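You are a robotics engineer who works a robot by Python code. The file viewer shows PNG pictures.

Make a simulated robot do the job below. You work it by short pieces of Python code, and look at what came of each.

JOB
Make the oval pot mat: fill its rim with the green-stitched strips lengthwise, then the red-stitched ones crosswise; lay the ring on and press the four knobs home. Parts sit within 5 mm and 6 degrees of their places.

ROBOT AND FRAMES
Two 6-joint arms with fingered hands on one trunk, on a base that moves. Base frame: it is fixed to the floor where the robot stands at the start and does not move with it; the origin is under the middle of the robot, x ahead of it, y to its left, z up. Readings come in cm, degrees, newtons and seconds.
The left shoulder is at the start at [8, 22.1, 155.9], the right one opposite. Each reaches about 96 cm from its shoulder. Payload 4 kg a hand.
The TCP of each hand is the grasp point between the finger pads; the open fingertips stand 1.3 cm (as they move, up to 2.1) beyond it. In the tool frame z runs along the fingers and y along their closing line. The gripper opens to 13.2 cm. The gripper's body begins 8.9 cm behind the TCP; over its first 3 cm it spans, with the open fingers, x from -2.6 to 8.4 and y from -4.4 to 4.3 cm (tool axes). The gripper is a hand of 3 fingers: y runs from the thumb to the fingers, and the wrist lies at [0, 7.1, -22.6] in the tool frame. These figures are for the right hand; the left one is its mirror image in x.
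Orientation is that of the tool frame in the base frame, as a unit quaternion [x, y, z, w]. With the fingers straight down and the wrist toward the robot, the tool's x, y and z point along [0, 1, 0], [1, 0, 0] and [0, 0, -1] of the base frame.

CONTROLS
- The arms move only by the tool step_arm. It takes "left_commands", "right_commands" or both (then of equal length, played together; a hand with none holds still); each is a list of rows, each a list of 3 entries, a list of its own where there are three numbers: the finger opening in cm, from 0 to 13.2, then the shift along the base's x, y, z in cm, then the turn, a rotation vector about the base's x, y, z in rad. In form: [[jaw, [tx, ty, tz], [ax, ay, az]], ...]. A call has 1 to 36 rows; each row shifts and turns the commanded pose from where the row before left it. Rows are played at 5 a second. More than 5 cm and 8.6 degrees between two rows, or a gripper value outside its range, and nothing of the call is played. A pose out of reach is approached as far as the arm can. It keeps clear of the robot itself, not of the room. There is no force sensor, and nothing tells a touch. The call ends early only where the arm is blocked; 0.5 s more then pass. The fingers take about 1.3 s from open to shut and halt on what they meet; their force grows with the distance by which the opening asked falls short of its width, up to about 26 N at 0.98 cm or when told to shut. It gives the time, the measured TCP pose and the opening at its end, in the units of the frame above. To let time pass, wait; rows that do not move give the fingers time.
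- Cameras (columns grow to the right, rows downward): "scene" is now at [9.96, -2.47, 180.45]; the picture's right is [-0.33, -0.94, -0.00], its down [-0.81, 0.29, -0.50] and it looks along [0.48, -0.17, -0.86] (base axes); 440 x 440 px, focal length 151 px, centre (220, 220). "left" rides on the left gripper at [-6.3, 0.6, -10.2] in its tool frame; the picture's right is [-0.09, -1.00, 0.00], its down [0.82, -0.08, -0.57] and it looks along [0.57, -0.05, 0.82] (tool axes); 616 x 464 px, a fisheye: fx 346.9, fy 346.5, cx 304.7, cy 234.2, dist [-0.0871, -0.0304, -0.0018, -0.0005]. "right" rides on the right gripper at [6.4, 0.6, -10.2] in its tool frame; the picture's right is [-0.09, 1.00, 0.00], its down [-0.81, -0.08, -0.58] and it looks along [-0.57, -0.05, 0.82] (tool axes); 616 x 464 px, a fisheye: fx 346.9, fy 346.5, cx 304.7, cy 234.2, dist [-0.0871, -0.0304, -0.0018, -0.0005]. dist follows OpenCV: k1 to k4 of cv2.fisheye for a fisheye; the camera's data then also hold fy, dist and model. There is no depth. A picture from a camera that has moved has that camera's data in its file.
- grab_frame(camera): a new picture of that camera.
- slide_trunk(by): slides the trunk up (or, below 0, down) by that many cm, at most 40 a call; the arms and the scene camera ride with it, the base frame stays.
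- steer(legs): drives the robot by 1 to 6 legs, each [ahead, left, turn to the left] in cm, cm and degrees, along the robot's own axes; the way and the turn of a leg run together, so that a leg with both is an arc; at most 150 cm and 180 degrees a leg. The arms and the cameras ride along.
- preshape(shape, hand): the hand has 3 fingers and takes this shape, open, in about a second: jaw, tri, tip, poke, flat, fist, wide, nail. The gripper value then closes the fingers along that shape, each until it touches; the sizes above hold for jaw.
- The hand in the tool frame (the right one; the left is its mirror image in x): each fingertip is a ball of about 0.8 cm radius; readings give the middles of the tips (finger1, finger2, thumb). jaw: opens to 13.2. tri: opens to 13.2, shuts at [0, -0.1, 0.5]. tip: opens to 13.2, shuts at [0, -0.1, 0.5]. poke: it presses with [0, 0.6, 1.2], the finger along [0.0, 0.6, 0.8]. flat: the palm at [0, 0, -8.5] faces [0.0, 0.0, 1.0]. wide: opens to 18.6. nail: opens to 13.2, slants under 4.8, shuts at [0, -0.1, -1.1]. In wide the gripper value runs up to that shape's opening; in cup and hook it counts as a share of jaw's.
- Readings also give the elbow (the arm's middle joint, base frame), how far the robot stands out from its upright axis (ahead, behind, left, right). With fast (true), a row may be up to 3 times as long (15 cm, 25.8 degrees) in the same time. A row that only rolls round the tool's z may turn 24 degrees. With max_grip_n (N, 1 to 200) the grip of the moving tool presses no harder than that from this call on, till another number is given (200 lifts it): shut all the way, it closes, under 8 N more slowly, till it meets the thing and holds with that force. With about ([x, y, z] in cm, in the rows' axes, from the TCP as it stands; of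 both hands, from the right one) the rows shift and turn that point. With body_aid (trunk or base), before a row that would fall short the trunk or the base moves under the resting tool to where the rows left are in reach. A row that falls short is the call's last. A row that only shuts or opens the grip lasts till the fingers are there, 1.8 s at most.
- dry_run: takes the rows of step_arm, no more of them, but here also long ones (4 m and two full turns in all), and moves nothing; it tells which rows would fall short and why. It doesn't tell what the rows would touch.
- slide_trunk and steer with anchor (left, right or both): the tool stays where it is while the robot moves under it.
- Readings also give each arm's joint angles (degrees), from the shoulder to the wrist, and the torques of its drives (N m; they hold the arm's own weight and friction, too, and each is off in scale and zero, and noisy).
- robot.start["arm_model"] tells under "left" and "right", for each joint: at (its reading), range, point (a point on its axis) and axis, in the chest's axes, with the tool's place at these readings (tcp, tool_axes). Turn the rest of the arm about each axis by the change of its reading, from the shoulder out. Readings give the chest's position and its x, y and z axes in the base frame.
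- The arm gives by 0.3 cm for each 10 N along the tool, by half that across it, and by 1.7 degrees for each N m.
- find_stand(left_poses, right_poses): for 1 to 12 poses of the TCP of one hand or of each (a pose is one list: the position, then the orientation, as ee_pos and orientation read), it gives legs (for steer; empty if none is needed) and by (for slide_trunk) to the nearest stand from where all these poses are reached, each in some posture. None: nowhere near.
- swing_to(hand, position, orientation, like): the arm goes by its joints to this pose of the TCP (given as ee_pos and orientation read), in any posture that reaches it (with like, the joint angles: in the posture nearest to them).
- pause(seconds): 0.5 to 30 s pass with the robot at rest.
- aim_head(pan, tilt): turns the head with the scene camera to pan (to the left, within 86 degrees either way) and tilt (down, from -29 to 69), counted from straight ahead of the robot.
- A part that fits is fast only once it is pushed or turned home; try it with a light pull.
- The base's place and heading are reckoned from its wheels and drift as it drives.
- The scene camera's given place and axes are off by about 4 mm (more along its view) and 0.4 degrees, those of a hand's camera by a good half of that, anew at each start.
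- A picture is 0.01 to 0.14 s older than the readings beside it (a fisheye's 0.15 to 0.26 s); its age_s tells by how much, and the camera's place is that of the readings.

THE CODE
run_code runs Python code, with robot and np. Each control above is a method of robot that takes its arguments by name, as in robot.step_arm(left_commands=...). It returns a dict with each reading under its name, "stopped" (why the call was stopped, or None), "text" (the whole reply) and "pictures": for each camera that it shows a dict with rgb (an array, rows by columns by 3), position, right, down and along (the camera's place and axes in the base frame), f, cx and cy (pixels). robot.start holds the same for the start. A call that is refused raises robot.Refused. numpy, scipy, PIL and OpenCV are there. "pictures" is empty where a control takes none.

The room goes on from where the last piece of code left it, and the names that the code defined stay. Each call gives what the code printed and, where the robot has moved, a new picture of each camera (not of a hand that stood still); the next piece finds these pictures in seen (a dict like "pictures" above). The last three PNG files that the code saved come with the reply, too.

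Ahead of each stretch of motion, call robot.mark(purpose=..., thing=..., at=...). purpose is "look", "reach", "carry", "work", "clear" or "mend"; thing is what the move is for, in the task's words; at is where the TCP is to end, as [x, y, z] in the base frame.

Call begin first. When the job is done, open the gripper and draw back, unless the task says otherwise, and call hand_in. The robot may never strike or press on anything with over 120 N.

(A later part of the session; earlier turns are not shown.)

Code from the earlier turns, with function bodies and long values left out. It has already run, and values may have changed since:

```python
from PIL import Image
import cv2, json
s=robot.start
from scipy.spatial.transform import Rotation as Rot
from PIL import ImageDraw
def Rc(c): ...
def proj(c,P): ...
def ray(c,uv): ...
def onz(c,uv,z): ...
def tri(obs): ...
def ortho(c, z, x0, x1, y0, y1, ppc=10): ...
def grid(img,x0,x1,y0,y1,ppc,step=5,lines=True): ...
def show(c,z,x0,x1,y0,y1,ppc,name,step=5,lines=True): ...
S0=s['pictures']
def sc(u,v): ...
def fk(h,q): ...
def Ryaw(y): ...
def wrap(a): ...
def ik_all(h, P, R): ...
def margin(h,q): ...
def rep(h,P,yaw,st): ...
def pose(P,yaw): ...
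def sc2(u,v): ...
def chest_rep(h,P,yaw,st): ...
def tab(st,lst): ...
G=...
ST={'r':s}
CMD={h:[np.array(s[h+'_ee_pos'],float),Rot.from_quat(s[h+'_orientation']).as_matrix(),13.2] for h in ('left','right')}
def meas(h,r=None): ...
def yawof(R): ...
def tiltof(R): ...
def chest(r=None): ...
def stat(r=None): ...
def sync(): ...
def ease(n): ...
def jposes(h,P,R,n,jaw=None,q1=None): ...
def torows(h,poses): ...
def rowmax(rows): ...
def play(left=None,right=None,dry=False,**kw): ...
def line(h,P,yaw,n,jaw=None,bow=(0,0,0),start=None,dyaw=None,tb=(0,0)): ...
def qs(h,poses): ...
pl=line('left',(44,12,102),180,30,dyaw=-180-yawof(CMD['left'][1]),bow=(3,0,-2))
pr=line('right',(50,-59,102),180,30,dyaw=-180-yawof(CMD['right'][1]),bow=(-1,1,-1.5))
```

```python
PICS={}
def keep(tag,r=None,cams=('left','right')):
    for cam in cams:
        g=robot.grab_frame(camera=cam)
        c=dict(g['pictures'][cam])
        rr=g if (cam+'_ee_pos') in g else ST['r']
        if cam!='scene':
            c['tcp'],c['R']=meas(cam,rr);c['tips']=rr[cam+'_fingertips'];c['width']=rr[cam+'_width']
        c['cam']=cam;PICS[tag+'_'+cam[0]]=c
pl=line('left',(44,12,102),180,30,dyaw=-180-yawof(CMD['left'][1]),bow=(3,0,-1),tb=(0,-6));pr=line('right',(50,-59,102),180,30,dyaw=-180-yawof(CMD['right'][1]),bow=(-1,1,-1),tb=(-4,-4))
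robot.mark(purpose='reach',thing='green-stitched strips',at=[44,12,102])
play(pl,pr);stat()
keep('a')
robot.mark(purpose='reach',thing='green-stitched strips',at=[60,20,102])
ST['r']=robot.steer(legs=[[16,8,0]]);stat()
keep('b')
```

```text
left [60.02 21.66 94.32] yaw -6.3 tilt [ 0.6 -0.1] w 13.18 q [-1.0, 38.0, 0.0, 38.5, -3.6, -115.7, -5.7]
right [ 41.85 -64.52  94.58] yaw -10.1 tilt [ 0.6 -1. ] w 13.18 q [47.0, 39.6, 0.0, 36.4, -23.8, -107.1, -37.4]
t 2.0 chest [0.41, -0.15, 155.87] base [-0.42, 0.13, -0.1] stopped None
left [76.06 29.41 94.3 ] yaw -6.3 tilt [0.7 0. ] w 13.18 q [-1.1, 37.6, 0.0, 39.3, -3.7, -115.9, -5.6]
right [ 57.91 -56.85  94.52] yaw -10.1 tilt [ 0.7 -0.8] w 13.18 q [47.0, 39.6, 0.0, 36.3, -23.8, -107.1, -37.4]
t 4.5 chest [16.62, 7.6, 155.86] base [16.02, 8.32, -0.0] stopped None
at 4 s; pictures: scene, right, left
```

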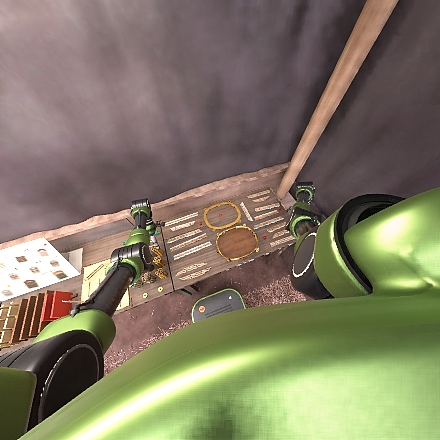

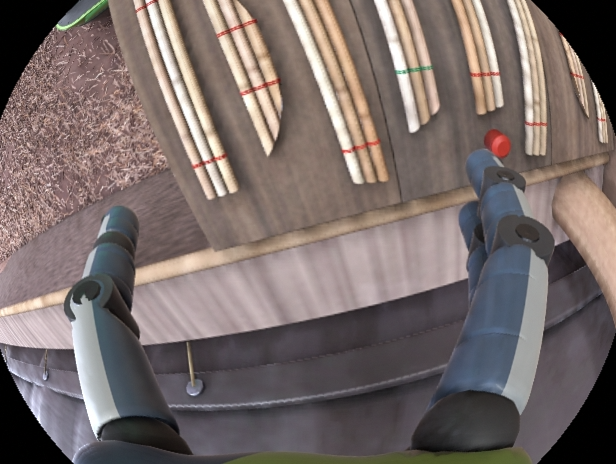

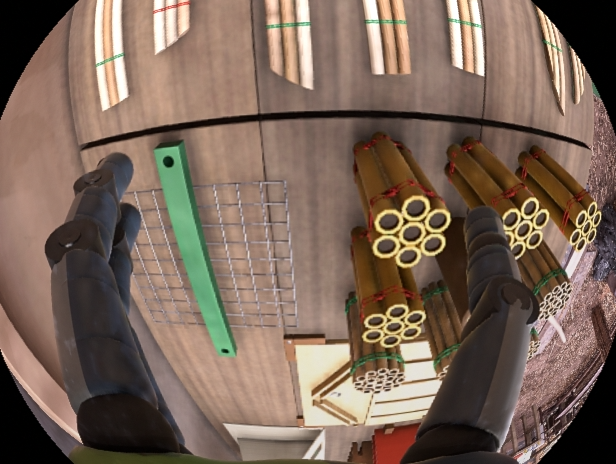

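```python
print(robot.dry_run(left_commands=[[13.2,[0,0,0],[0,0,0]]],right_commands=[[13.2,[0,0,0],[0,0,0]]])['text'])
sync()
def play(left=None,right=None,dry=False,**kw):
    ps={h:list(p) for h,p in (('left',left),('right',right)) if p}
    n=max(len(p) for p in ps.values())
    for h in ps: ps[h]+= [ps[h][-1]]*(n-len(ps[h]))
    r=None
    for i in range(0,n,36):
        a={h+'_commands':torows(h,ps[h][i:i+36]) for h in ps}
        if dry:
            print([rowmax(v) for v in a.values()]);print(robot.dry_run(**a)['text']);return
        r=robot.step_arm(**a,**kw);ST['r']=r
        bad=bool(r['stopped'])
        for h in ps:
            CMD[h]=list(ps[h][i:i+36][-1]);p,R=meas(h)
            if np.linalg.norm(p-CMD[h][0])>0.8 or Rot.from_matrix(R@CMD[h][1].T).magnitude()>0.06: bad=True
        if bad or not r['text'].startswith('time_s'):
            print('TEXT:',r['text'][:600])
        if bad:
            for h in ps: CMD[h][0],CMD[h][1]=meas(h)
            raise RuntimeError('move ended short: %s'%r['stopped'])
    return r
pl=line('left',(60,20,102),180,30,dyaw=-180-yawof(CMD['left'][1]),bow=(2,0,0),tb=(0,-16));pr=line('right',(66,-53,102),180,30,dyaw=-180-yawof(CMD['right'][1]),bow=(-1,1,0),tb=(-7,-7))
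print(qs('left',pl)[::2].round());print(qs('right',pr)[::2].round())
play(pl,pr,dry=True)
```

```text
every row is in reach
left fingertips at the last pose, as now bent (base frame): [[83.2, 27.5, 93.9], [83.5, 29.9, 93.9], [68.5, 30.3, 93.8]]
right fingertips at the last pose, as now bent (base frame): [[65.5, -56.9, 94.1], [65.0, -59.2, 94.1], [50.6, -55.4, 94.0]]
[[  -2.   37.    0.   41.   -5. -116.   -8.   70.]
 [  -3.   32.    0.   50.  -10. -117.  -14.   68.]
 [  -5.   28.    0.   58.  -15. -116.  -23.   66.]
 [  -7.   23.    0.   67.  -22. -114.  -33.   64.]
 [  -9.   18.    0.   75.  -28. -111.  -43.   62.]
 [ -12.   13.    0.   82.  -34. -106.  -53.   59.]
 [ -15.    9.    0.   88.  -40. -100.  -64.   57.]
 [ -17.    4.    0.   94.  -43.  -93.  -74.   55.]
 [ -19.    0.    0.   99.  -45.  -86.  -85.   53.]
 [ -21.   -3.    0.  103.  -45.  -79.  -97.   50.]
 [ -21.   -6.    0.  107.  -42.  -74. -110.   49.]
 [ -21.   -9.    0.  111.  -36.  -69. -124.   47.]
 [ -21.  -10.    0.  114.  -29.  -67. -137.   46.]
 [ -20.  -11.    0.  116.  -21.  -67. -148.   45.]
 [ -19.  -11.    0.  117.  -15.  -68. -157.   44.]]
[[  47.   41.    0.   34.  -22. -107.  -34.   71.]
 [  48.   39.    0.   38.  -19. -110.  -28.   70.]
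 [  48.   37.    0.   42.  -13. -112.  -20.   70.]
 [  49.   36.    0.   46.   -6. -115.  -10.   69.]
 [  50.   34.    0.   51.    2. -116.    3.   68.]
 [  51.   32.    0.   55.   12. -116.   16.   67.]
 [  52.   30.    0.   60.   21. -114.   31.   66.]
 [  53.   27.    0.   64.   29. -110.   45.   65.]
 [  53.   26.    0.   67.   35. -105.   59.   64.]
 [  53.   24.    0.   71.   39.  -99.   72.   63.]
 [  52.   23.    0.   73.   41.  -92.   85.   62.]
 [  52.   22.    0.   75.   40.  -86.   97.   61.]
 [  50.   21.    0.   77.   38.  -80.  109.   61.]
 [  49.   22.    0.   77.   35.  -76.  119.   61.]
 [  48.   22.    0.   77.   31.  -74.  127.   61.]]
[(np.float64(0.92), np.float64(7.52)), (np.float64(0.51), np.float64(7.35))]
left hand would fall short: row 5 (row 5: joint 5 at its end (1 is at the shoulder); short by 0.7 cm and 5.0 degrees; another posture of the arm reaches the last pose; with body_aid the robot looks for a place from which the rows are in reach)
right hand would fall short: row 8, 9, 11 (row 8: joint 5 at its end (1 is at the shoulder); short by 0.5 cm and 6.0 degrees; another posture of the arm reaches the last pose; with body_aid the robot looks for a place from which the rows are in reach)
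left fingertips at the last pose, as now bent (base frame): [[52.5, 21.3, 101.5], [52.5, 18.9, 101.5], [67.4, 20.1, 101.6]]
right fingertips at the last pose, as now bent (base frame): [[58.7, -54.1, 101.4], [58.7, -51.7, 101.4], [73.6, -52.9, 101.5]]
at 4 s; pictures: scene
```

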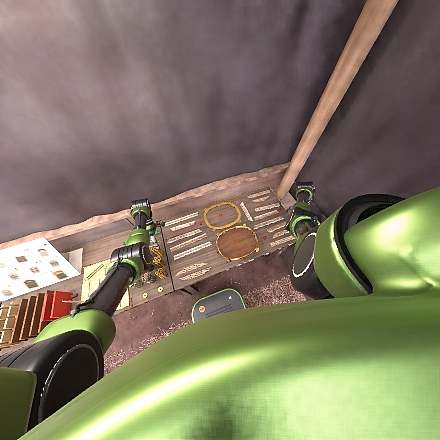

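```python
def ok(left=None,right=None):
    ps={h:list(p) for h,p in (('left',left),('right',right)) if p}
    n=max(len(p) for p in ps.values())
    for h in ps: ps[h]+= [ps[h][-1]]*(n-len(ps[h]))
    a={h+'_commands':torows(h,ps[h][:36]) for h in ps}
    t=robot.dry_run(**a)['text']
    good=t.startswith('every row is in reach')
    if not good: print(t)
    return good
pl=jposes('left',(60,20,103),Ryaw(180),31);pr=jposes('right',(66,-54,103),Ryaw(180),31)
print(np.array([np.r_[p[0],p[0]-7.5*p[1][:,1],q[0],q[0]+7.5*q[1][:,1]] for p,q in zip(pl,pr)])[::3].round(1))
print(rowmax(torows('left',pl)),rowmax(torows('right',pr)),ok(pl,pr))
```

```text
left q [  -1.1   37.6    0.    39.3   -3.7 -115.9   -5.6] -> [ -19.  -11.    0.  119.  -13.  -70. -161.]
right q [  47.    39.6    0.    36.3  -23.8 -107.1  -37.4] -> [ 49.  24.   0.  77.  30. -74. 130.]
[[ 76.2  28.9  94.1  68.8  30.   93.9  58.2 -57.2  94.5  65.6 -58.8  94.8]
 [ 76.6  26.5  93.6  69.5  28.8  92.6  59.6 -58.9  94.6  66.5 -61.5  95.6]
 [ 76.5  23.4  93.3  70.3  27.1  91.4  61.  -60.9  95.1  67.  -64.8  97.2]
 [ 75.3  20.1  93.6  70.8  25.3  90.6  61.9 -62.9  96.2  66.3 -68.   99.5]
 [ 72.9  17.3  94.3  70.9  23.5  90.6  62.2 -64.1  97.6  64.1 -70.1 101.7]
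 [ 69.7  15.6  95.3  70.5  22.   91.4  62.  -64.2  98.8  61.  -70.2 103.2]
 [ 66.2  15.3  96.5  69.8  20.9  93.1  61.9 -62.9  99.6  58.2 -68.2 103.5]
 [ 63.4  16.2  97.9  69.1  20.3  95.4  62.4 -60.7 100.3  56.6 -64.6 103.1]
 [ 61.5  17.6  99.6  68.4  20.1  98.2  63.5 -58.1 101.1  56.5 -60.4 102.7]
 [ 60.5  19.  101.5  67.9  20.  100.9  64.9 -55.7 102.1  57.4 -56.6 102.7]
 [ 60.   20.  103.   67.5  20.  103.   66.  -54.  103.   58.5 -54.  103. ]]
(np.float64(1.28), np.float64(7.79)) (np.float64(1.02), np.float64(7.75)) True
at 4 s; pictures: scene
```

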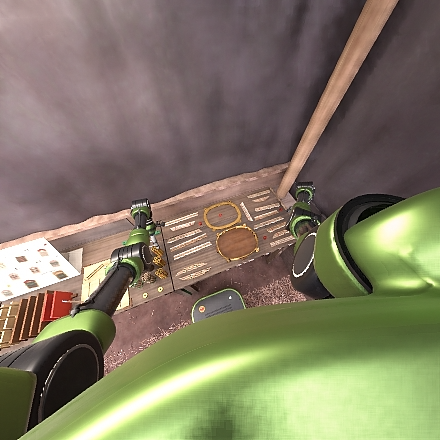

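```python
robot.mark(purpose='reach',thing='green-stitched strips',at=[60,20,103])
play(pl,pr);stat()
ST['r']=robot.slide_trunk(by=-22,anchor='both');stat();print(ST['r']['text'][:300])
keep('c',cams=('left','right','scene'))
```

```text
left [ 59.97  20.05 103.09] yaw 180.0 tilt [0.  0.2] w 13.18 q [-18.9, -11.1, 0.0, 119.7, -12.9, -70.6, -160.9]
right [ 66.02 -53.85 102.94] yaw -179.8 tilt [-0.2 -0.1] w 13.18 q [48.5, 23.2, 0.0, 78.0, 29.9, -74.4, 130.1]
t 11.7 chest [16.42, 7.79, 155.79] base [16.01, 8.32, -0.0] stopped None
left [ 59.94  20.08 103.14] yaw 180.0 tilt [0.  0.2] w 13.18 q [-18.9, 9.8, 0.0, 141.2, -13.1, -112.0, -170.3]
right [ 66.03 -53.9  102.98] yaw -179.8 tilt [-0.2 -0.1] w 13.18 q [48.6, 35.3, 0.0, 97.3, 29.4, -101.9, 145.5]
t 15.6 chest [16.49, 7.68, 133.89] base [16.01, 8.32, -0.0] stopped None
time_s: 15.6
left_ee_pos: [59.94, 20.08, 103.14]
left_orientation: [-0.707, 0.707, 0.001, 0.001]
left_width: 13.18
left_shape: jaw
left_fingertips: [[-1.2, 7.39, 0.56], [1.17, 7.45, 0.51], [-0.01, -7.47, 0.44]]
left_joint angles: [-18.9, 9.8, 0.0, 141.2, -13.1, -112.0, -170.3]
left_joint torques: [-
at 16 s; pictures: scene, right, left
```

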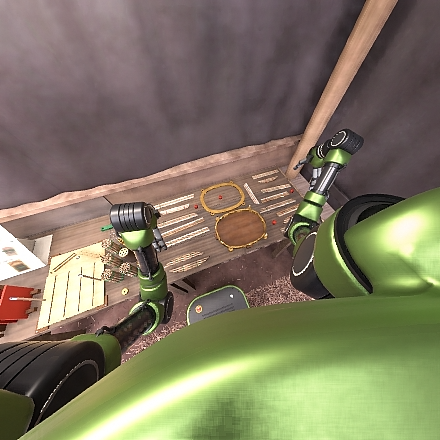

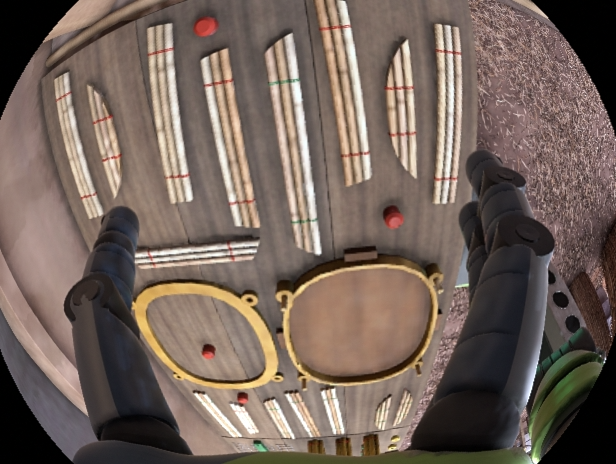

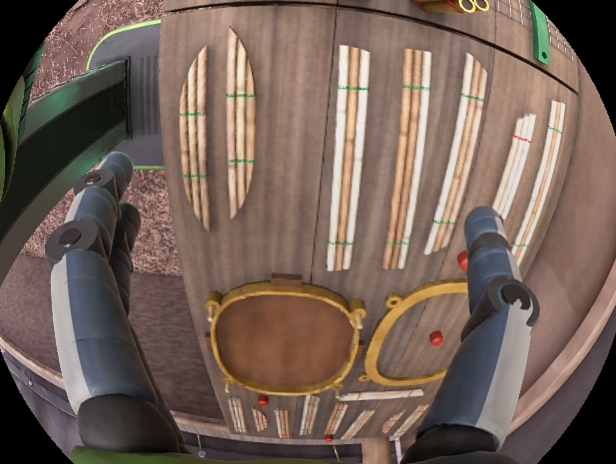

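```python
def crop(c,u0,v0,u1,v1,k,name=None,gam=1.0):
    a=c['rgb'][v0:v1,u0:u1]
    a=cv2.resize(a,None,fx=k,fy=k,interpolation=cv2.INTER_CUBIC)
    if gam!=1: a=(255*(a/255.)**gam).astype(np.uint8)
    im=Image.fromarray(a);d=ImageDraw.Draw(im)
    st=10 if (u1-u0)<160 else 20
    for u in range(-(-u0//st)*st,u1,st): x=(u-u0+.5)*k;d.line([(x,0),(x,6)],fill='yellow');d.text((x-8,7),str(u),fill='yellow')
    for v in range(-(-v0//st)*st,v1,st): y=(v-v0+.5)*k;d.line([(0,y),(6,y)],fill='yellow');d.text((8,y-5),str(v),fill='yellow')
    if name: im.save(name)
    return im
show(PICS['c_l'],80.6,42,100,-40,32,18,'a.png',lines=False)
show(PICS['c_r'],80.6,42,100,-68,0,18,'b.png',lines=False)
A=crop(PICS['c_l'],190,255,460,410,4);B=crop(PICS['c_r'],190,235,460,395,4)
im=Image.new('RGB',(1080,1270));im.paste(A,(0,0));im.paste(B,(0,625));im.save('c.png')
```

```text
at 16 s; pictures: a.png, b.png, c.png
```

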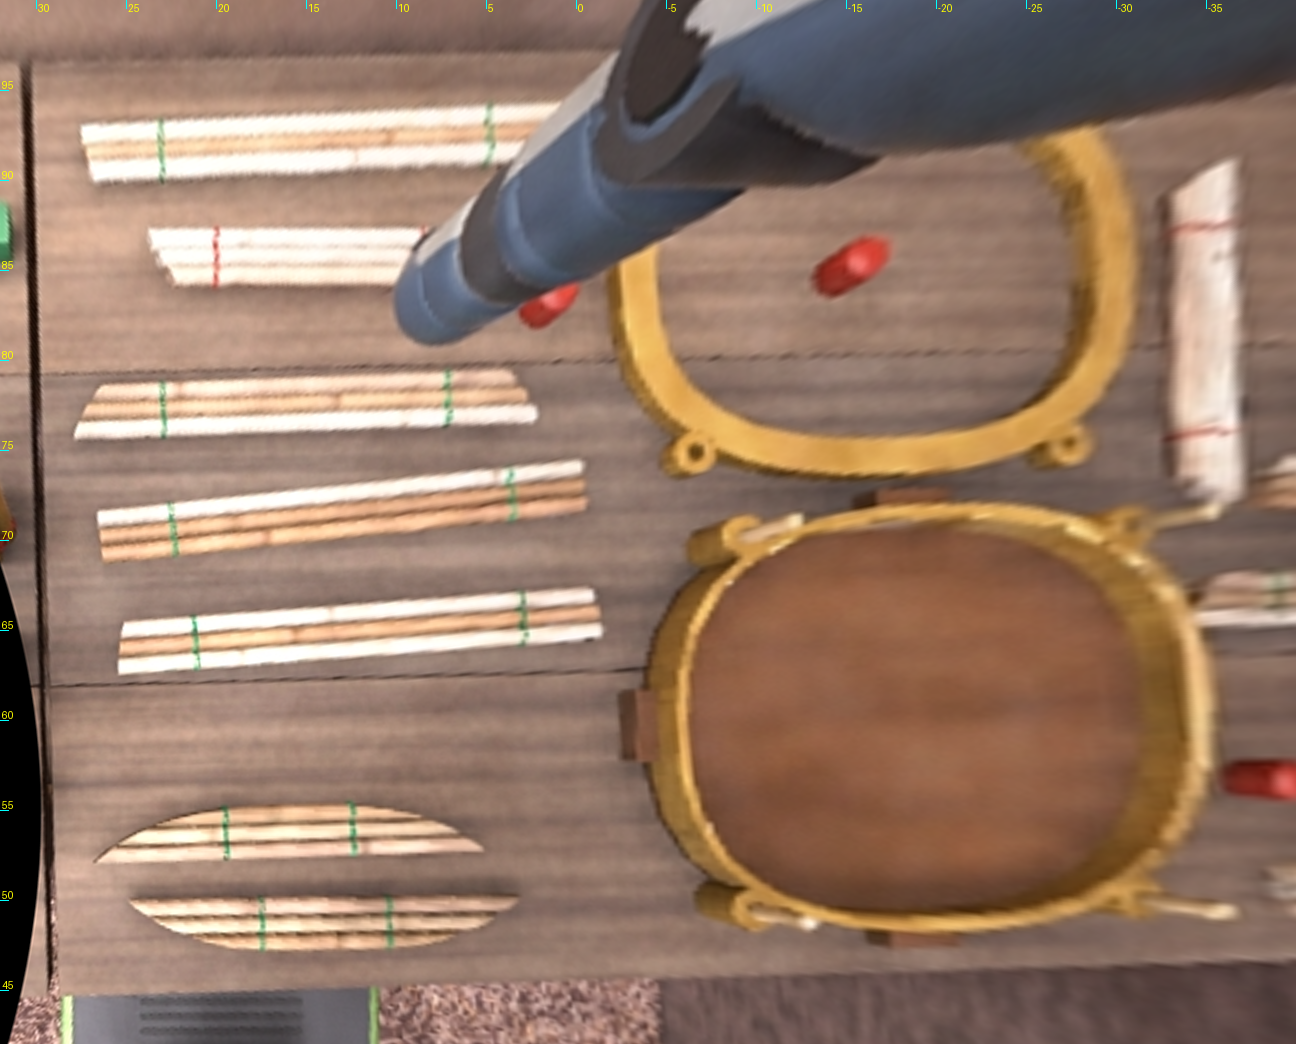

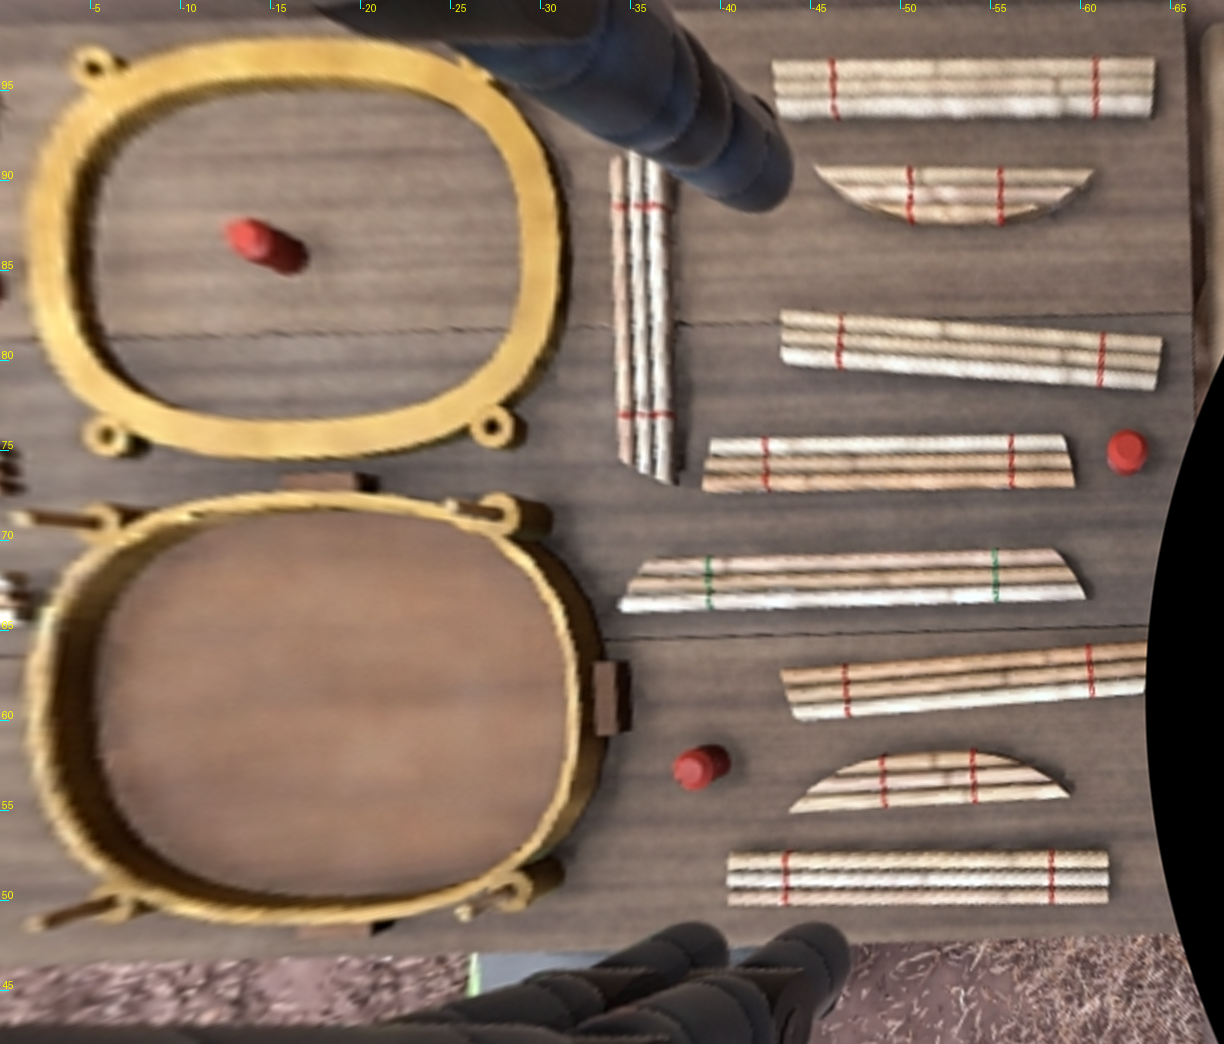

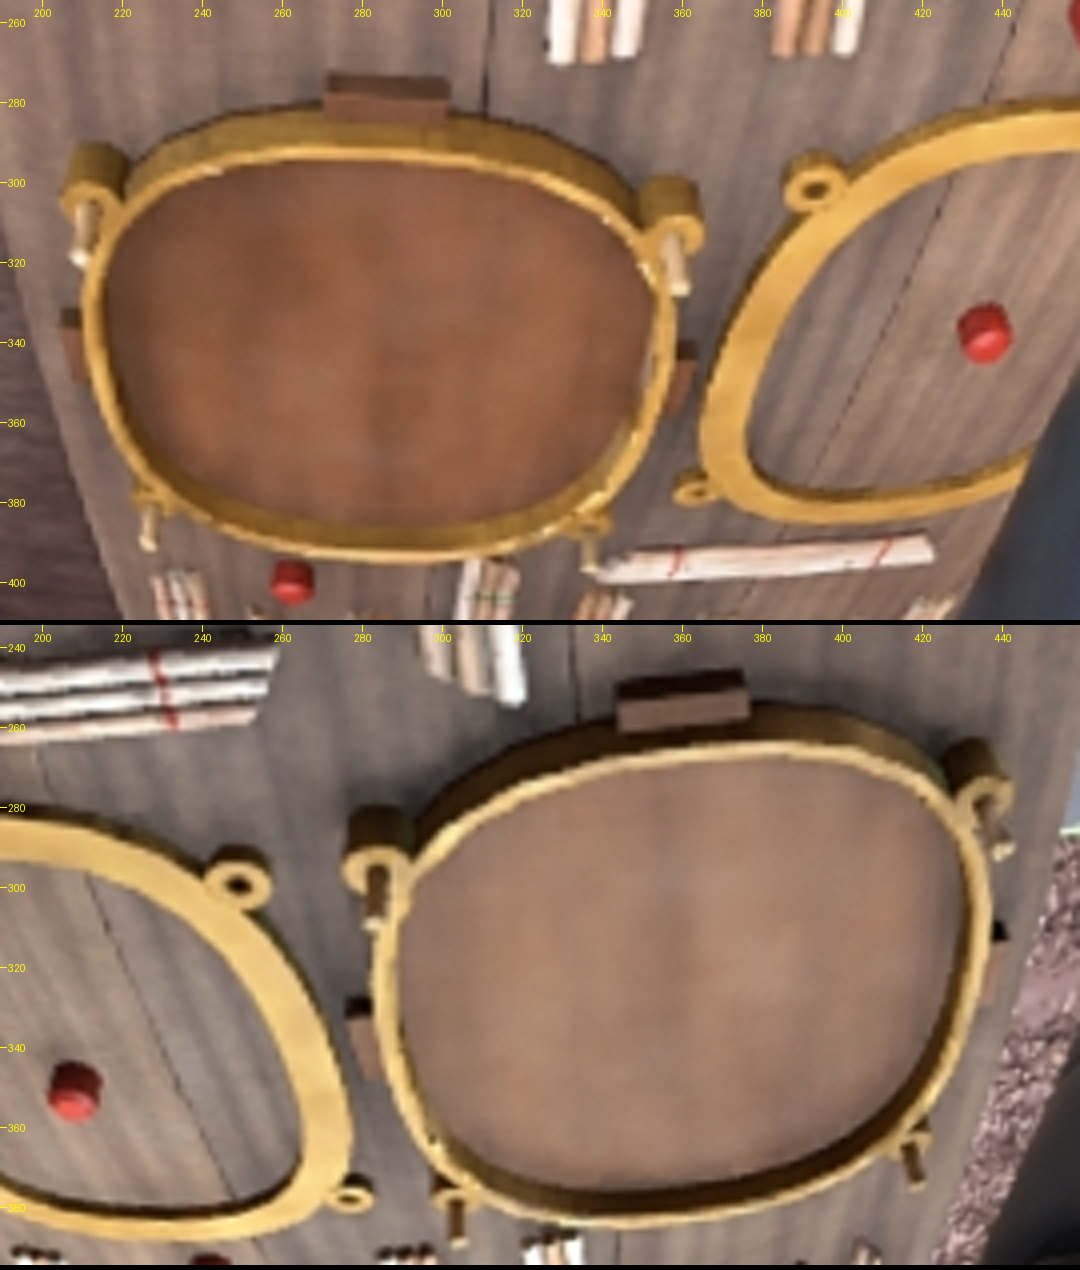

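```python
cl,cr=PICS['c_l'],PICS['c_r']
def L_(u,v): return np.array([190+(u+.5)/4-.5,255+(v+.5)/4-.5])
def R_(u,v): return np.array([190+(u+.5)/4-.5,235+(v-625+.5)/4-.5])
for n,a,b in [('peg nl',(80,259),(917,1184)),('peg fl',(681,289),(459,1241)),('peg nr',(150,544),(1001,851)),('peg fr',(590,567),(373,921)),
   ('ear nl',(90,201),(908,1141)),('ear fl',(672,232),(457,1196)),('ear nr',(147,502),(985,793)),('ear fr',(589,526),(376,868)),
   ('knob ring',(986,343),(75,1101)),('ring ear nl',(815,190),(348,1193)),('ring ear nr',(697,490),(238,885)),
   ('rim left',(385,153),(690,1221)),('rim right',(385,556),(690,757))]:
    P,e=tri([(cl,L_(*a)),(cr,R_(*b))]);print(n,P.round(2),e)
crop(cl,170,15,400,280,5,'a.png')
crop(S0['left'],200,0,500,200,4,'b.png')
crop(PICS['b_r'],130,0,460,210,4,'c.png')
```

```text
peg nl [50.21 -8.47 84.22] [array([ 2.2, -0.5]), array([1.7, 0.2])]
peg fl [70.19 -8.06 84.2 ] [array([2.5, 0.5]), array([ 1.9, -0.6])]
peg nr [ 50.73 -29.23  83.97] [array([ 1.2, -0.3]), array([1.7, 0.2])]
peg fr [ 70.79 -28.97  83.97] [array([2.4, 0.4]), array([ 3.5, -1. ])]
ear nl [50.11 -8.29 81.7 ] [array([ 2.2, -0.5]), array([1.7, 0.2])]
ear fl [70.2  -7.94 81.69] [array([3. , 0.5]), array([ 2.4, -0.7])]
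ear nr [ 50.43 -29.47  81.45] [array([ 2.1, -0.5]), array([2.9, 0.3])]
ear fr [ 70.83 -28.98  81.63] [array([2.2, 0.4]), array([ 3.1, -0.8])]
knob ring [ 85.58 -15.43  81.22] [array([2.2, 1. ]), array([ 2.1, -1.2])]
ring ear nl [75.31 -6.79 80.59] [array([2.7, 0.7]), array([ 2.1, -0.8])]
ring ear nr [ 75.8  -27.49  80.54] [array([2.5, 0.6]), array([ 3.3, -1.2])]
rim left [60.01 -4.37 82.11] [array([ 2., -0.]), array([ 1.4, -0.1])]
rim right [ 61.17 -32.65  81.66] [array([-0.3, -0. ]), array([-0.4,  0.1])]
at 16 s; pictures: a.png, b.png, c.png
```

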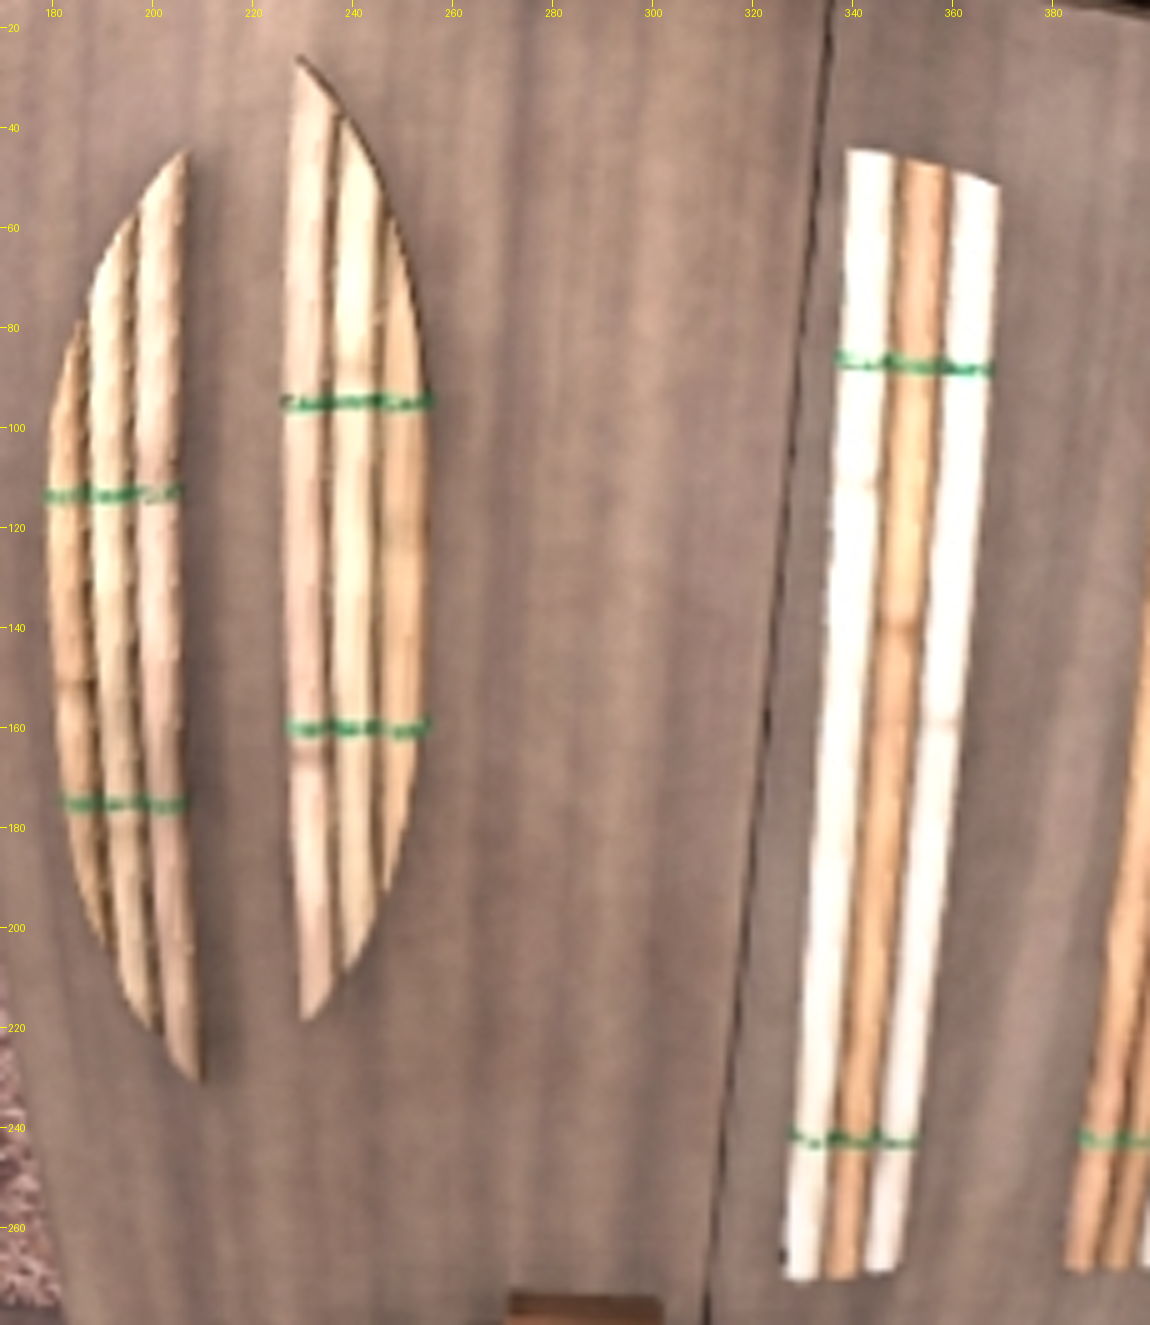

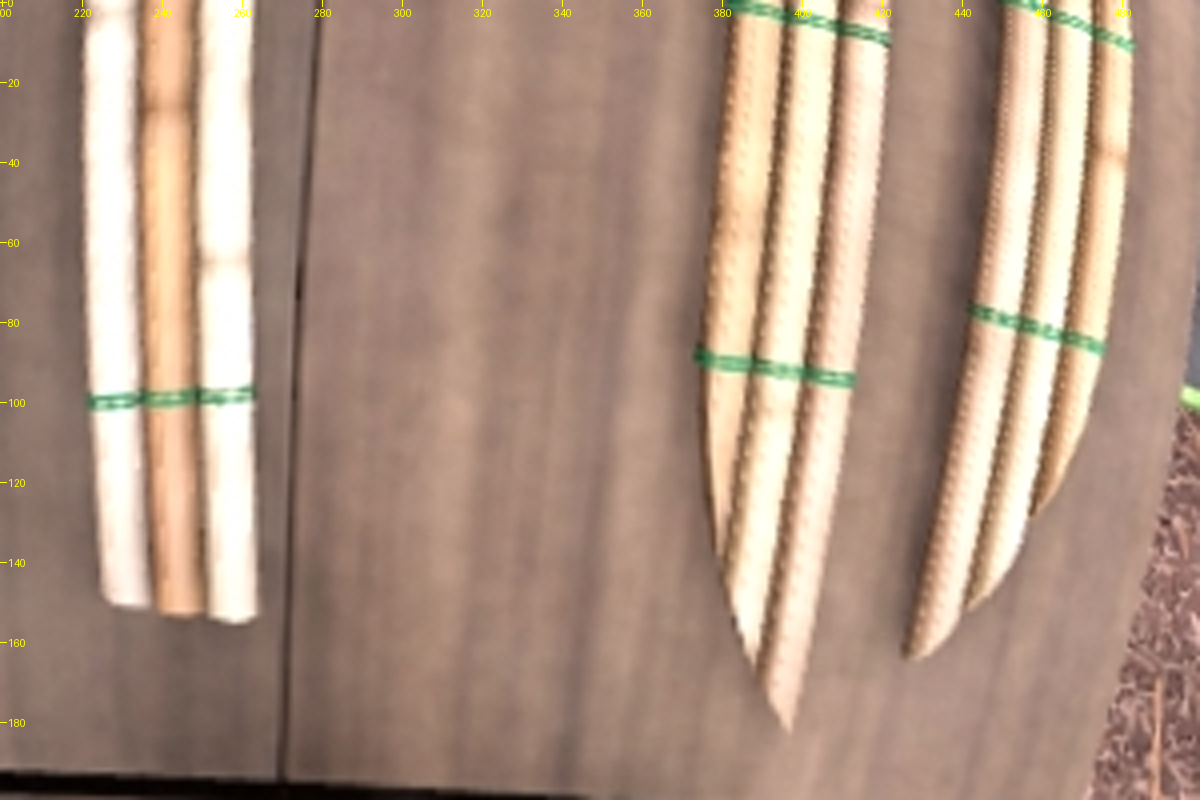

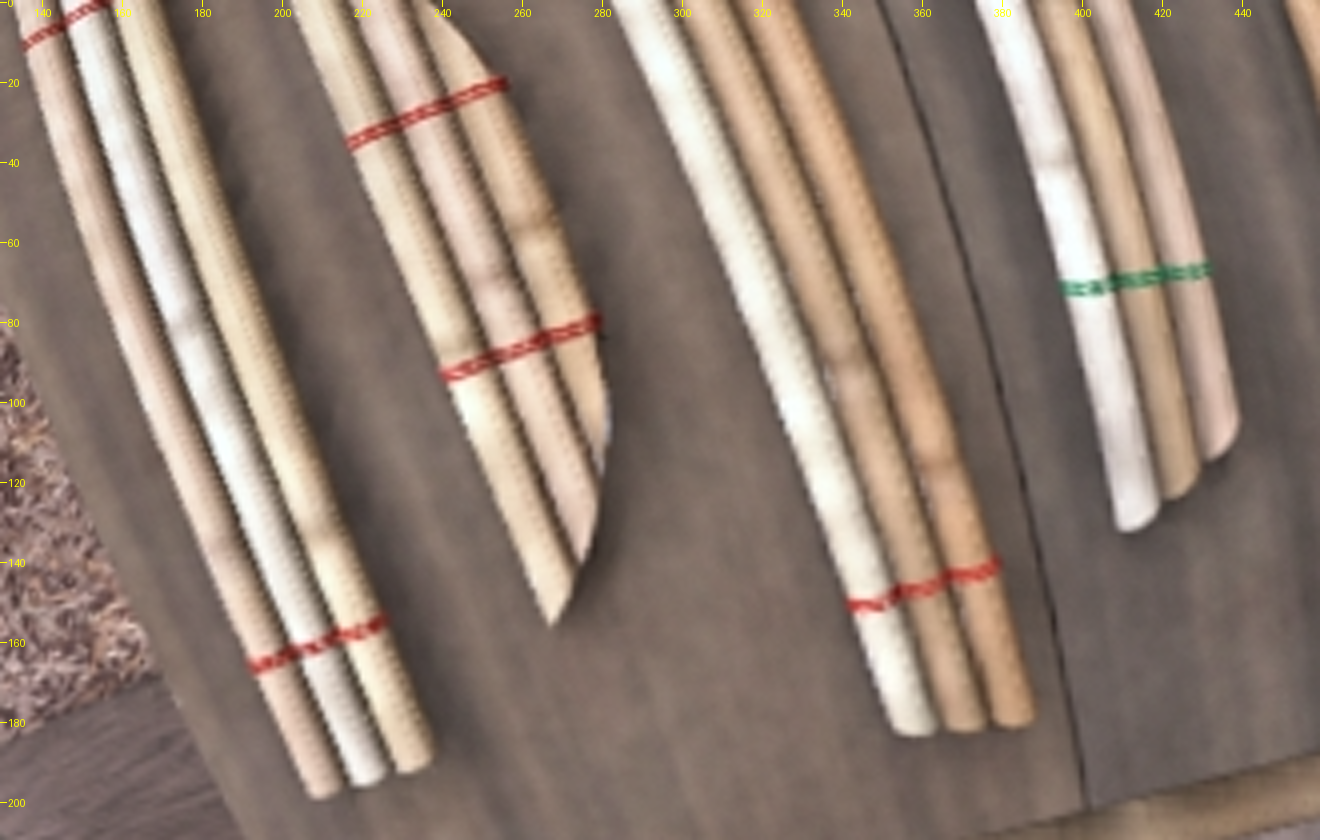

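```python
from scipy import ndimage as ndi
for h in ('left','right'):
    c=dict(S0[h]);c['tcp'],c['R']=meas(h,s);c['cam']=h;c['tips']=s[h+'_fingertips'];PICS['s_'+h[0]]=c
for k,c in PICS.items():
    if c['cam']!='scene':
        print(k,(c['R'].T@(c['position']-c['tcp'])).round(2),(Rc(c)@c['R']).round(4).ravel())
def stitches(c,z=80.2,col='g'):
    a=c['rgb'].astype(float);R,G,B=a[...,0],a[...,1],a[...,2]
    if col=='g': w=(G-R)/(G+R+20)+0.05; th=0.06
    else: w=(R-G)/(R+G+20)-0.14-np.clip((G-B)/(G+B+20)-0.03,0,1); th=0.04
    m=w>th
    lab,n=ndi.label(ndi.binary_dilation(m,iterations=1),np.ones((3,3)));out=[]
    for i,sl in enumerate(ndi.find_objects(lab)):
        mm=(lab[sl]==i+1);v,u=np.nonzero(mm);v=v+sl[0].start;u=u+sl[1].start
        if m[v,u].sum()<6 or v.min()<=0 or len(u)>3000: continue
        ww=np.clip(w[v,u],0,0.2);P=onz(c,np.stack([u,v],-1),z)[:,:2]
        if not np.all(np.isfinite(P)) or ww.sum()<=0: continue
        mu=(P*ww[:,None]).sum(0)/ww.sum();C=np.cov((P-mu).T,aweights=ww);ev,V=np.linalg.eigh(C)
        Ln=np.sqrt(12*ev[1]);Wd=np.sqrt(12*max(ev[0],0))
        if 2.3<Ln<3.9 and Wd<1.0:
            # middle between the two ends along the stitch
            t=(P-mu)@V[:,1];o=np.argsort(t);cw=np.cumsum(np.clip(ww[o],0,0.1));cw/=cw[-1]
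            mid=(np.interp(0.04,cw,t[o])+np.interp(0.96,cw,t[o]))/2
            p=mu+mid*V[:,1]
            out.append(dict(p=p,uv=proj(c,np.r_[p,z]),L=Ln,W=Wd,ang=np.degrees(np.arctan2(V[1,1],V[0,1]))%180))
    return out
for k,c in PICS.items():
    if c['cam']=='scene':continue
    for col in 'gr':
        print(k,col,[tuple(o['p'].round(2).tolist()) for o in stitches(c,col=col) if 44<o['p'][0]<100 and -68<o['p'][1]<30])
```

```text
a_l [ -6.44   0.55 -10.19] [-9.330e-02 -9.956e-01 -7.000e-04  8.151e-01 -7.600e-02 -5.744e-01
  5.719e-01 -5.420e-02  8.186e-01]
a_r [  6.26   0.79 -10.29] [-0.0933  0.9956  0.0013 -0.816  -0.0757 -0.5729 -0.5704 -0.0547  0.8195]
b_l [ -6.39   0.53 -10.17] [-9.090e-02 -9.959e-01 -7.000e-04  8.151e-01 -7.400e-02 -5.746e-01
  5.720e-01 -5.280e-02  8.185e-01]
b_r [  6.38   0.69 -10.19] [-0.0934  0.9957  0.     -0.8156 -0.0765 -0.5735 -0.571  -0.0535  0.8192]
c_l [ -6.37   0.74 -10.13] [-9.430e-02 -9.956e-01 -5.000e-04  8.154e-01 -7.700e-02 -5.738e-01
  5.711e-01 -5.450e-02  8.191e-01]
c_r [  6.53   0.49 -10.43] [-0.0965  0.9953  0.002  -0.8145 -0.0779 -0.575  -0.5721 -0.0571  0.8182]
s_l [ -6.36   0.46 -10.37] [-0.0974 -0.9952  0.0021  0.8153 -0.081  -0.5735  0.5708 -0.0541  0.8193]
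s_r [  6.33   0.79 -10.28] [-0.0928  0.9957 -0.002  -0.8135 -0.0769 -0.5764 -0.5741 -0.0519  0.8171]
a_l g [(88.79, 6.09), (90.47, 6.28), (91.3, 7.53), (48.57, 17.42), (53.79, 19.49), (64.56, 21.21), (70.95, 22.48), (77.77, 23.06), (92.4, 23.14)]
a_l r [(86.04, 20.0)]
a_r g []
a_r r [(50.36, -58.18), (61.93, -60.37)]
b_l g [(64.0, 20.74), (70.42, 22.0), (49.42, 13.46), (77.18, 22.54), (53.23, 19.05), (46.95, 16.42), (91.84, 22.6)]
b_l r []
b_r g [(66.89, -55.36)]
b_r r [(55.44, -49.11), (73.29, -56.31), (87.73, -55.71), (55.68, -54.17), (78.91, -61.34), (61.58, -60.74), (49.97, -58.57)]
c_l g [(64.36, 21.05), (70.72, 22.34), (53.75, 19.36), (77.42, 22.88), (92.05, 22.99), (53.94, 12.23), (48.69, 10.17), (65.66, 2.65)]
c_l r []
c_r g [(67.58, -39.12)]
c_r r [(62.92, -60.55), (80.03, -61.19), (74.44, -56.15), (57.17, -54.0), (89.29, -55.55)]
s_l g [(85.59, 7.58), (91.64, 6.91), (92.68, 11.82), (48.47, 17.36), (53.68, 19.45), (64.48, 21.2), (70.86, 22.48), (77.7, 23.07), (92.37, 23.21)]
s_l r [(86.23, 20.05)]
s_r g [(67.05, -55.09)]
s_r r [(50.36, -58.27), (61.88, -60.44)]
at 16 s; pictures: none, as the robot has not moved
```

```python
print(CMD['left'][0],meas('left')[0])
sync()
p1=line('left',(49.5,14.2,88),180.3,10,jaw=4.2)
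print(qs('left',p1)[::3].round())
if ok(p1):
    robot.mark(purpose='reach',thing='near green-stitched end strip',at=[48.5,13.8,80.2])
    play(p1);stat();keep('d',cams=('left',));print(ST['r']['left_fingertips'])
    crop(PICS['d_l'],140,0,500,300,3,'a.png')
```

```text
[ 60.  20. 103.] [ 59.94  20.08 103.14]
[[ -20.    8.    0.  141.  -14. -111. -169.   31.]
 [ -26.   -1.    0.  141.  -17. -102. -163.   31.]
 [ -34.  -12.    0.  140.  -21.  -93. -153.   32.]
 [ -40.  -17.    0.  137.  -25.  -87. -145.   34.]]
left [49.54 14.32 87.88] yaw 180.0 tilt [0.  0.3] w 4.1 q [-40.7, -17.7, 0.0, 137.0, -25.0, -87.2, -145.2]
right [ 66.06 -53.87 102.92] yaw -179.8 tilt [-0.2 -0.1] w 13.18 q [48.5, 35.3, 0.0, 97.1, 29.3, -101.7, 145.4]
t 18.2 chest [16.31, 7.68, 133.82] base [16.01, 8.32, -0.0] stopped None
[[-1.29, 2.83, 0.45], [1.28, 2.76, 0.48], [-0.04, -2.67, 0.3]]
at 18 s; pictures: scene, left, a.png
```

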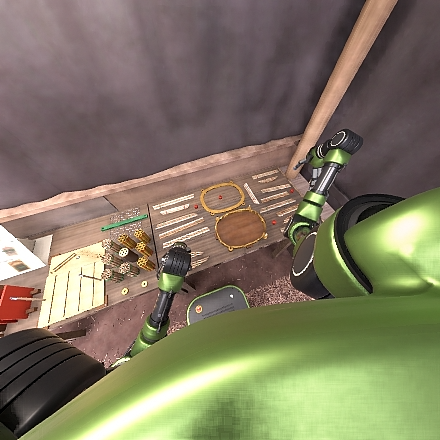

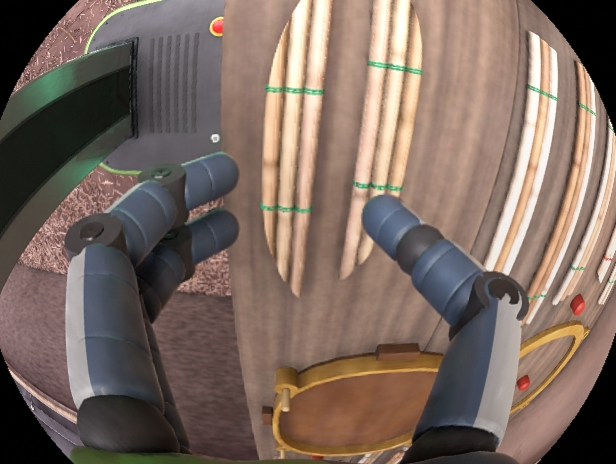

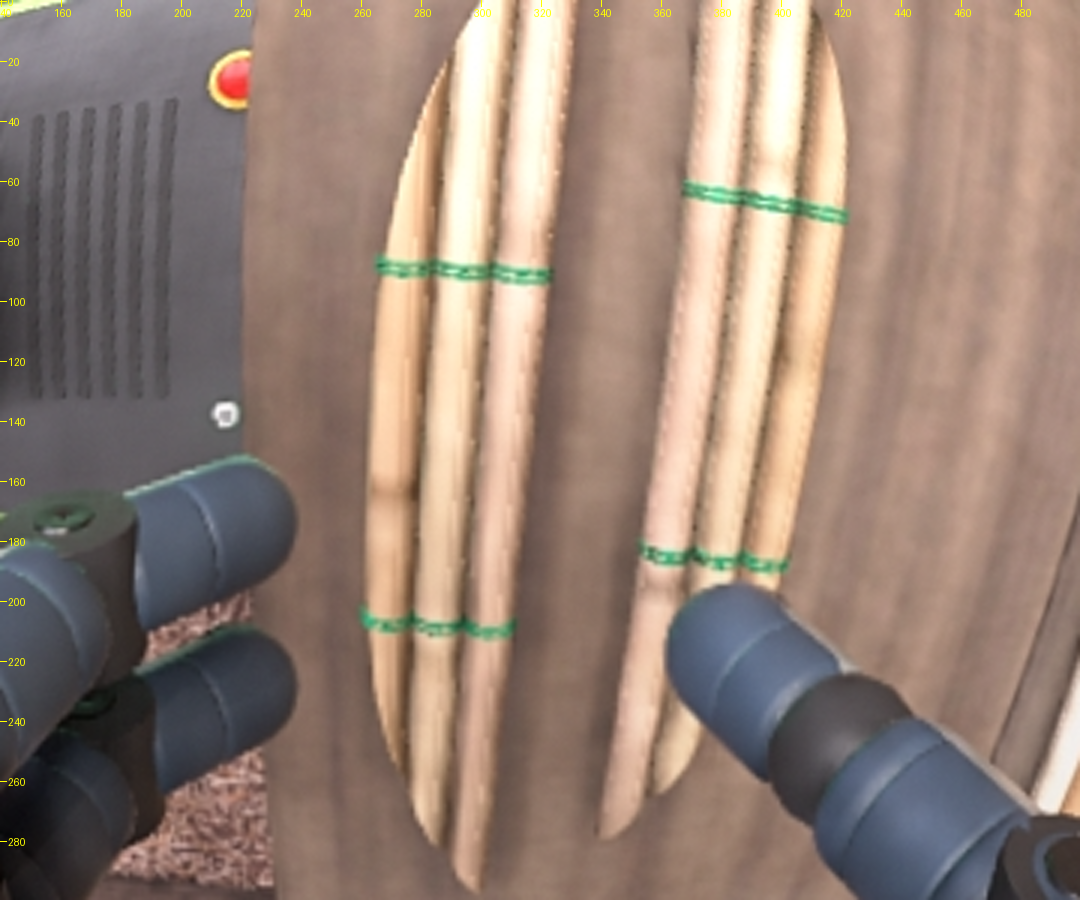

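```python
keep('d',cams=('right',))
a,b=PICS['c_r'],PICS['d_r']
print(a['position'],b['position'],np.degrees(Rot.from_matrix(Rc(a)@Rc(b).T).as_rotvec()).round(3),a['tcp'],b['tcp'])
g1=cv2.cvtColor(a['rgb'],cv2.COLOR_RGB2GRAY).astype(np.float32);g2=cv2.cvtColor(b['rgb'],cv2.COLOR_RGB2GRAY).astype(np.float32)
print(cv2.phaseCorrelate(g1[30:280,140:460],g2[30:280,140:460]))
def sphere_outline(c,P,r,n=60):
    d=P-c['position'];D=np.linalg.norm(d);d=d/D;e1=np.cross(d,[0.3,0.2,1]);e1/=np.linalg.norm(e1);e2=np.cross(d,e1);al=np.arcsin(r/D)
    t=np.linspace(0,2*np.pi,n)
    return proj(c,c['position']+10*(np.cos(al)*d+np.sin(al)*(np.cos(t)[:,None]*e1+np.sin(t)[:,None]*e2)))
def overlay(c,box,k,curves=(),pts=(),name=None):
    im=crop(c,*box,k);d=ImageDraw.Draw(im)
    f=lambda uv:((uv[0]-box[0]+.5)*k,(uv[1]-box[1]+.5)*k)
    for cu in curves: d.line([f(p) for p in cu],fill=(0,255,255),width=1)
    for p in pts: x,y=f(p);d.line([(x-4,y),(x+4,y)],fill='red');d.line([(x,y-4),(x,y+4)],fill='red')
    if name: im.save(name)
    return im
c=PICS['d_l']
overlay(c,(180,140,420,260),5,[sphere_outline(c,c['tcp']+c['R']@np.array(t),0.8) for t in c['tips']],name='a.png')
c=PICS['c_l']
A=overlay(c,(80,140,160,240),5,[sphere_outline(c,c['tcp']+c['R']@np.array(t),0.8) for t in c['tips']]);B=overlay(c,(440,180,520,280),5,[sphere_outline(c,c['tcp']+c['R']@np.array(t),0.8) for t in c['tips']])
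im=Image.new('RGB',(800,500));im.paste(A,(0,0));im.paste(B,(400,0));im.save('b.png')
```

```text
[ 65.6  -60.42 113.42] [ 65.65 -60.35 113.26] [ 0.057  0.031 -0.048] [ 66.03 -53.9  102.98] [ 66.06 -53.87 102.92]
((0.1306731875396281, -0.3492437564513864), 0.9582116523742675)
at 18 s; pictures: a.png, b.png
```

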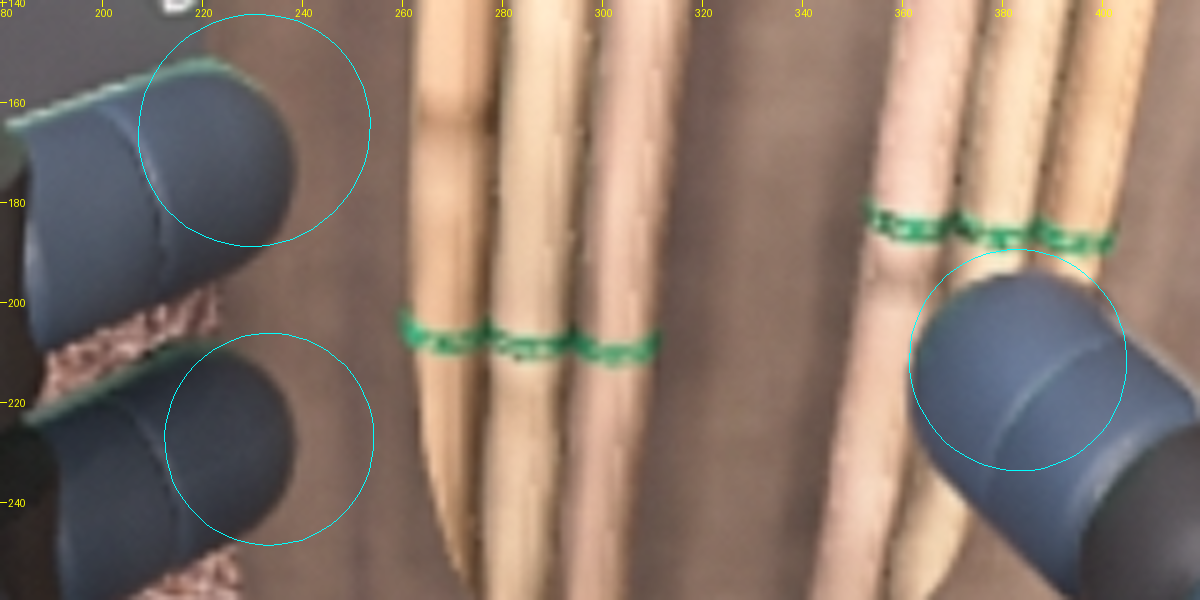

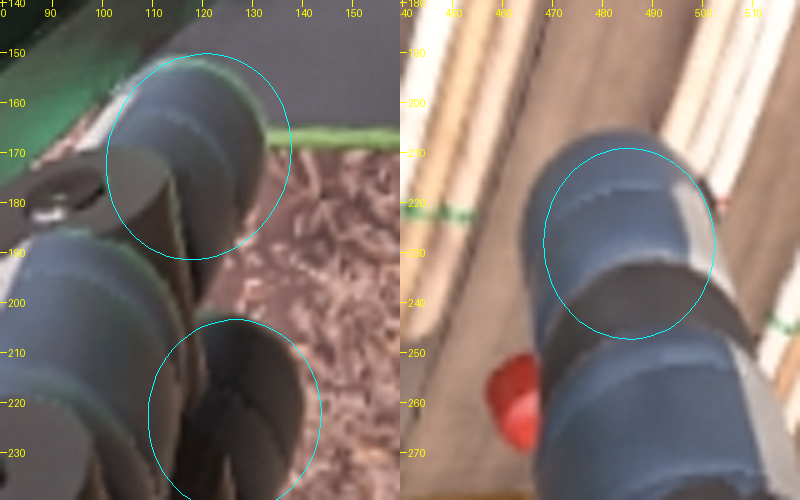

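```python
import time
old=PICS['d_l'];time.sleep(0.5)
g=robot.grab_frame(camera='left');print(g['text'][:700]);print(g.keys())
keep('d',cams=('left',));c=PICS['d_l'];print(old['age_s'],c['age_s'],old['position'],c['position'],c['tips'],c['tcp'])
print(np.abs(c['rgb'].astype(int)-old['rgb']).mean())
overlay(c,(180,140,420,260),4,[sphere_outline(c,c['tcp']+c['R']@np.array(t),0.8) for t in c['tips']],name='a.png')
```

```text
taken
dict_keys(['stopped', 'text', 'taken', 'pictures'])
0.227 0.227 [48.8  20.41 98.07] [48.8  20.41 98.07] [[-1.29, 2.83, 0.45], [1.28, 2.76, 0.48], [-0.04, -2.67, 0.3]] [49.54 14.32 87.88]
3.00476750261233
at 18 s; pictures: a.png
```

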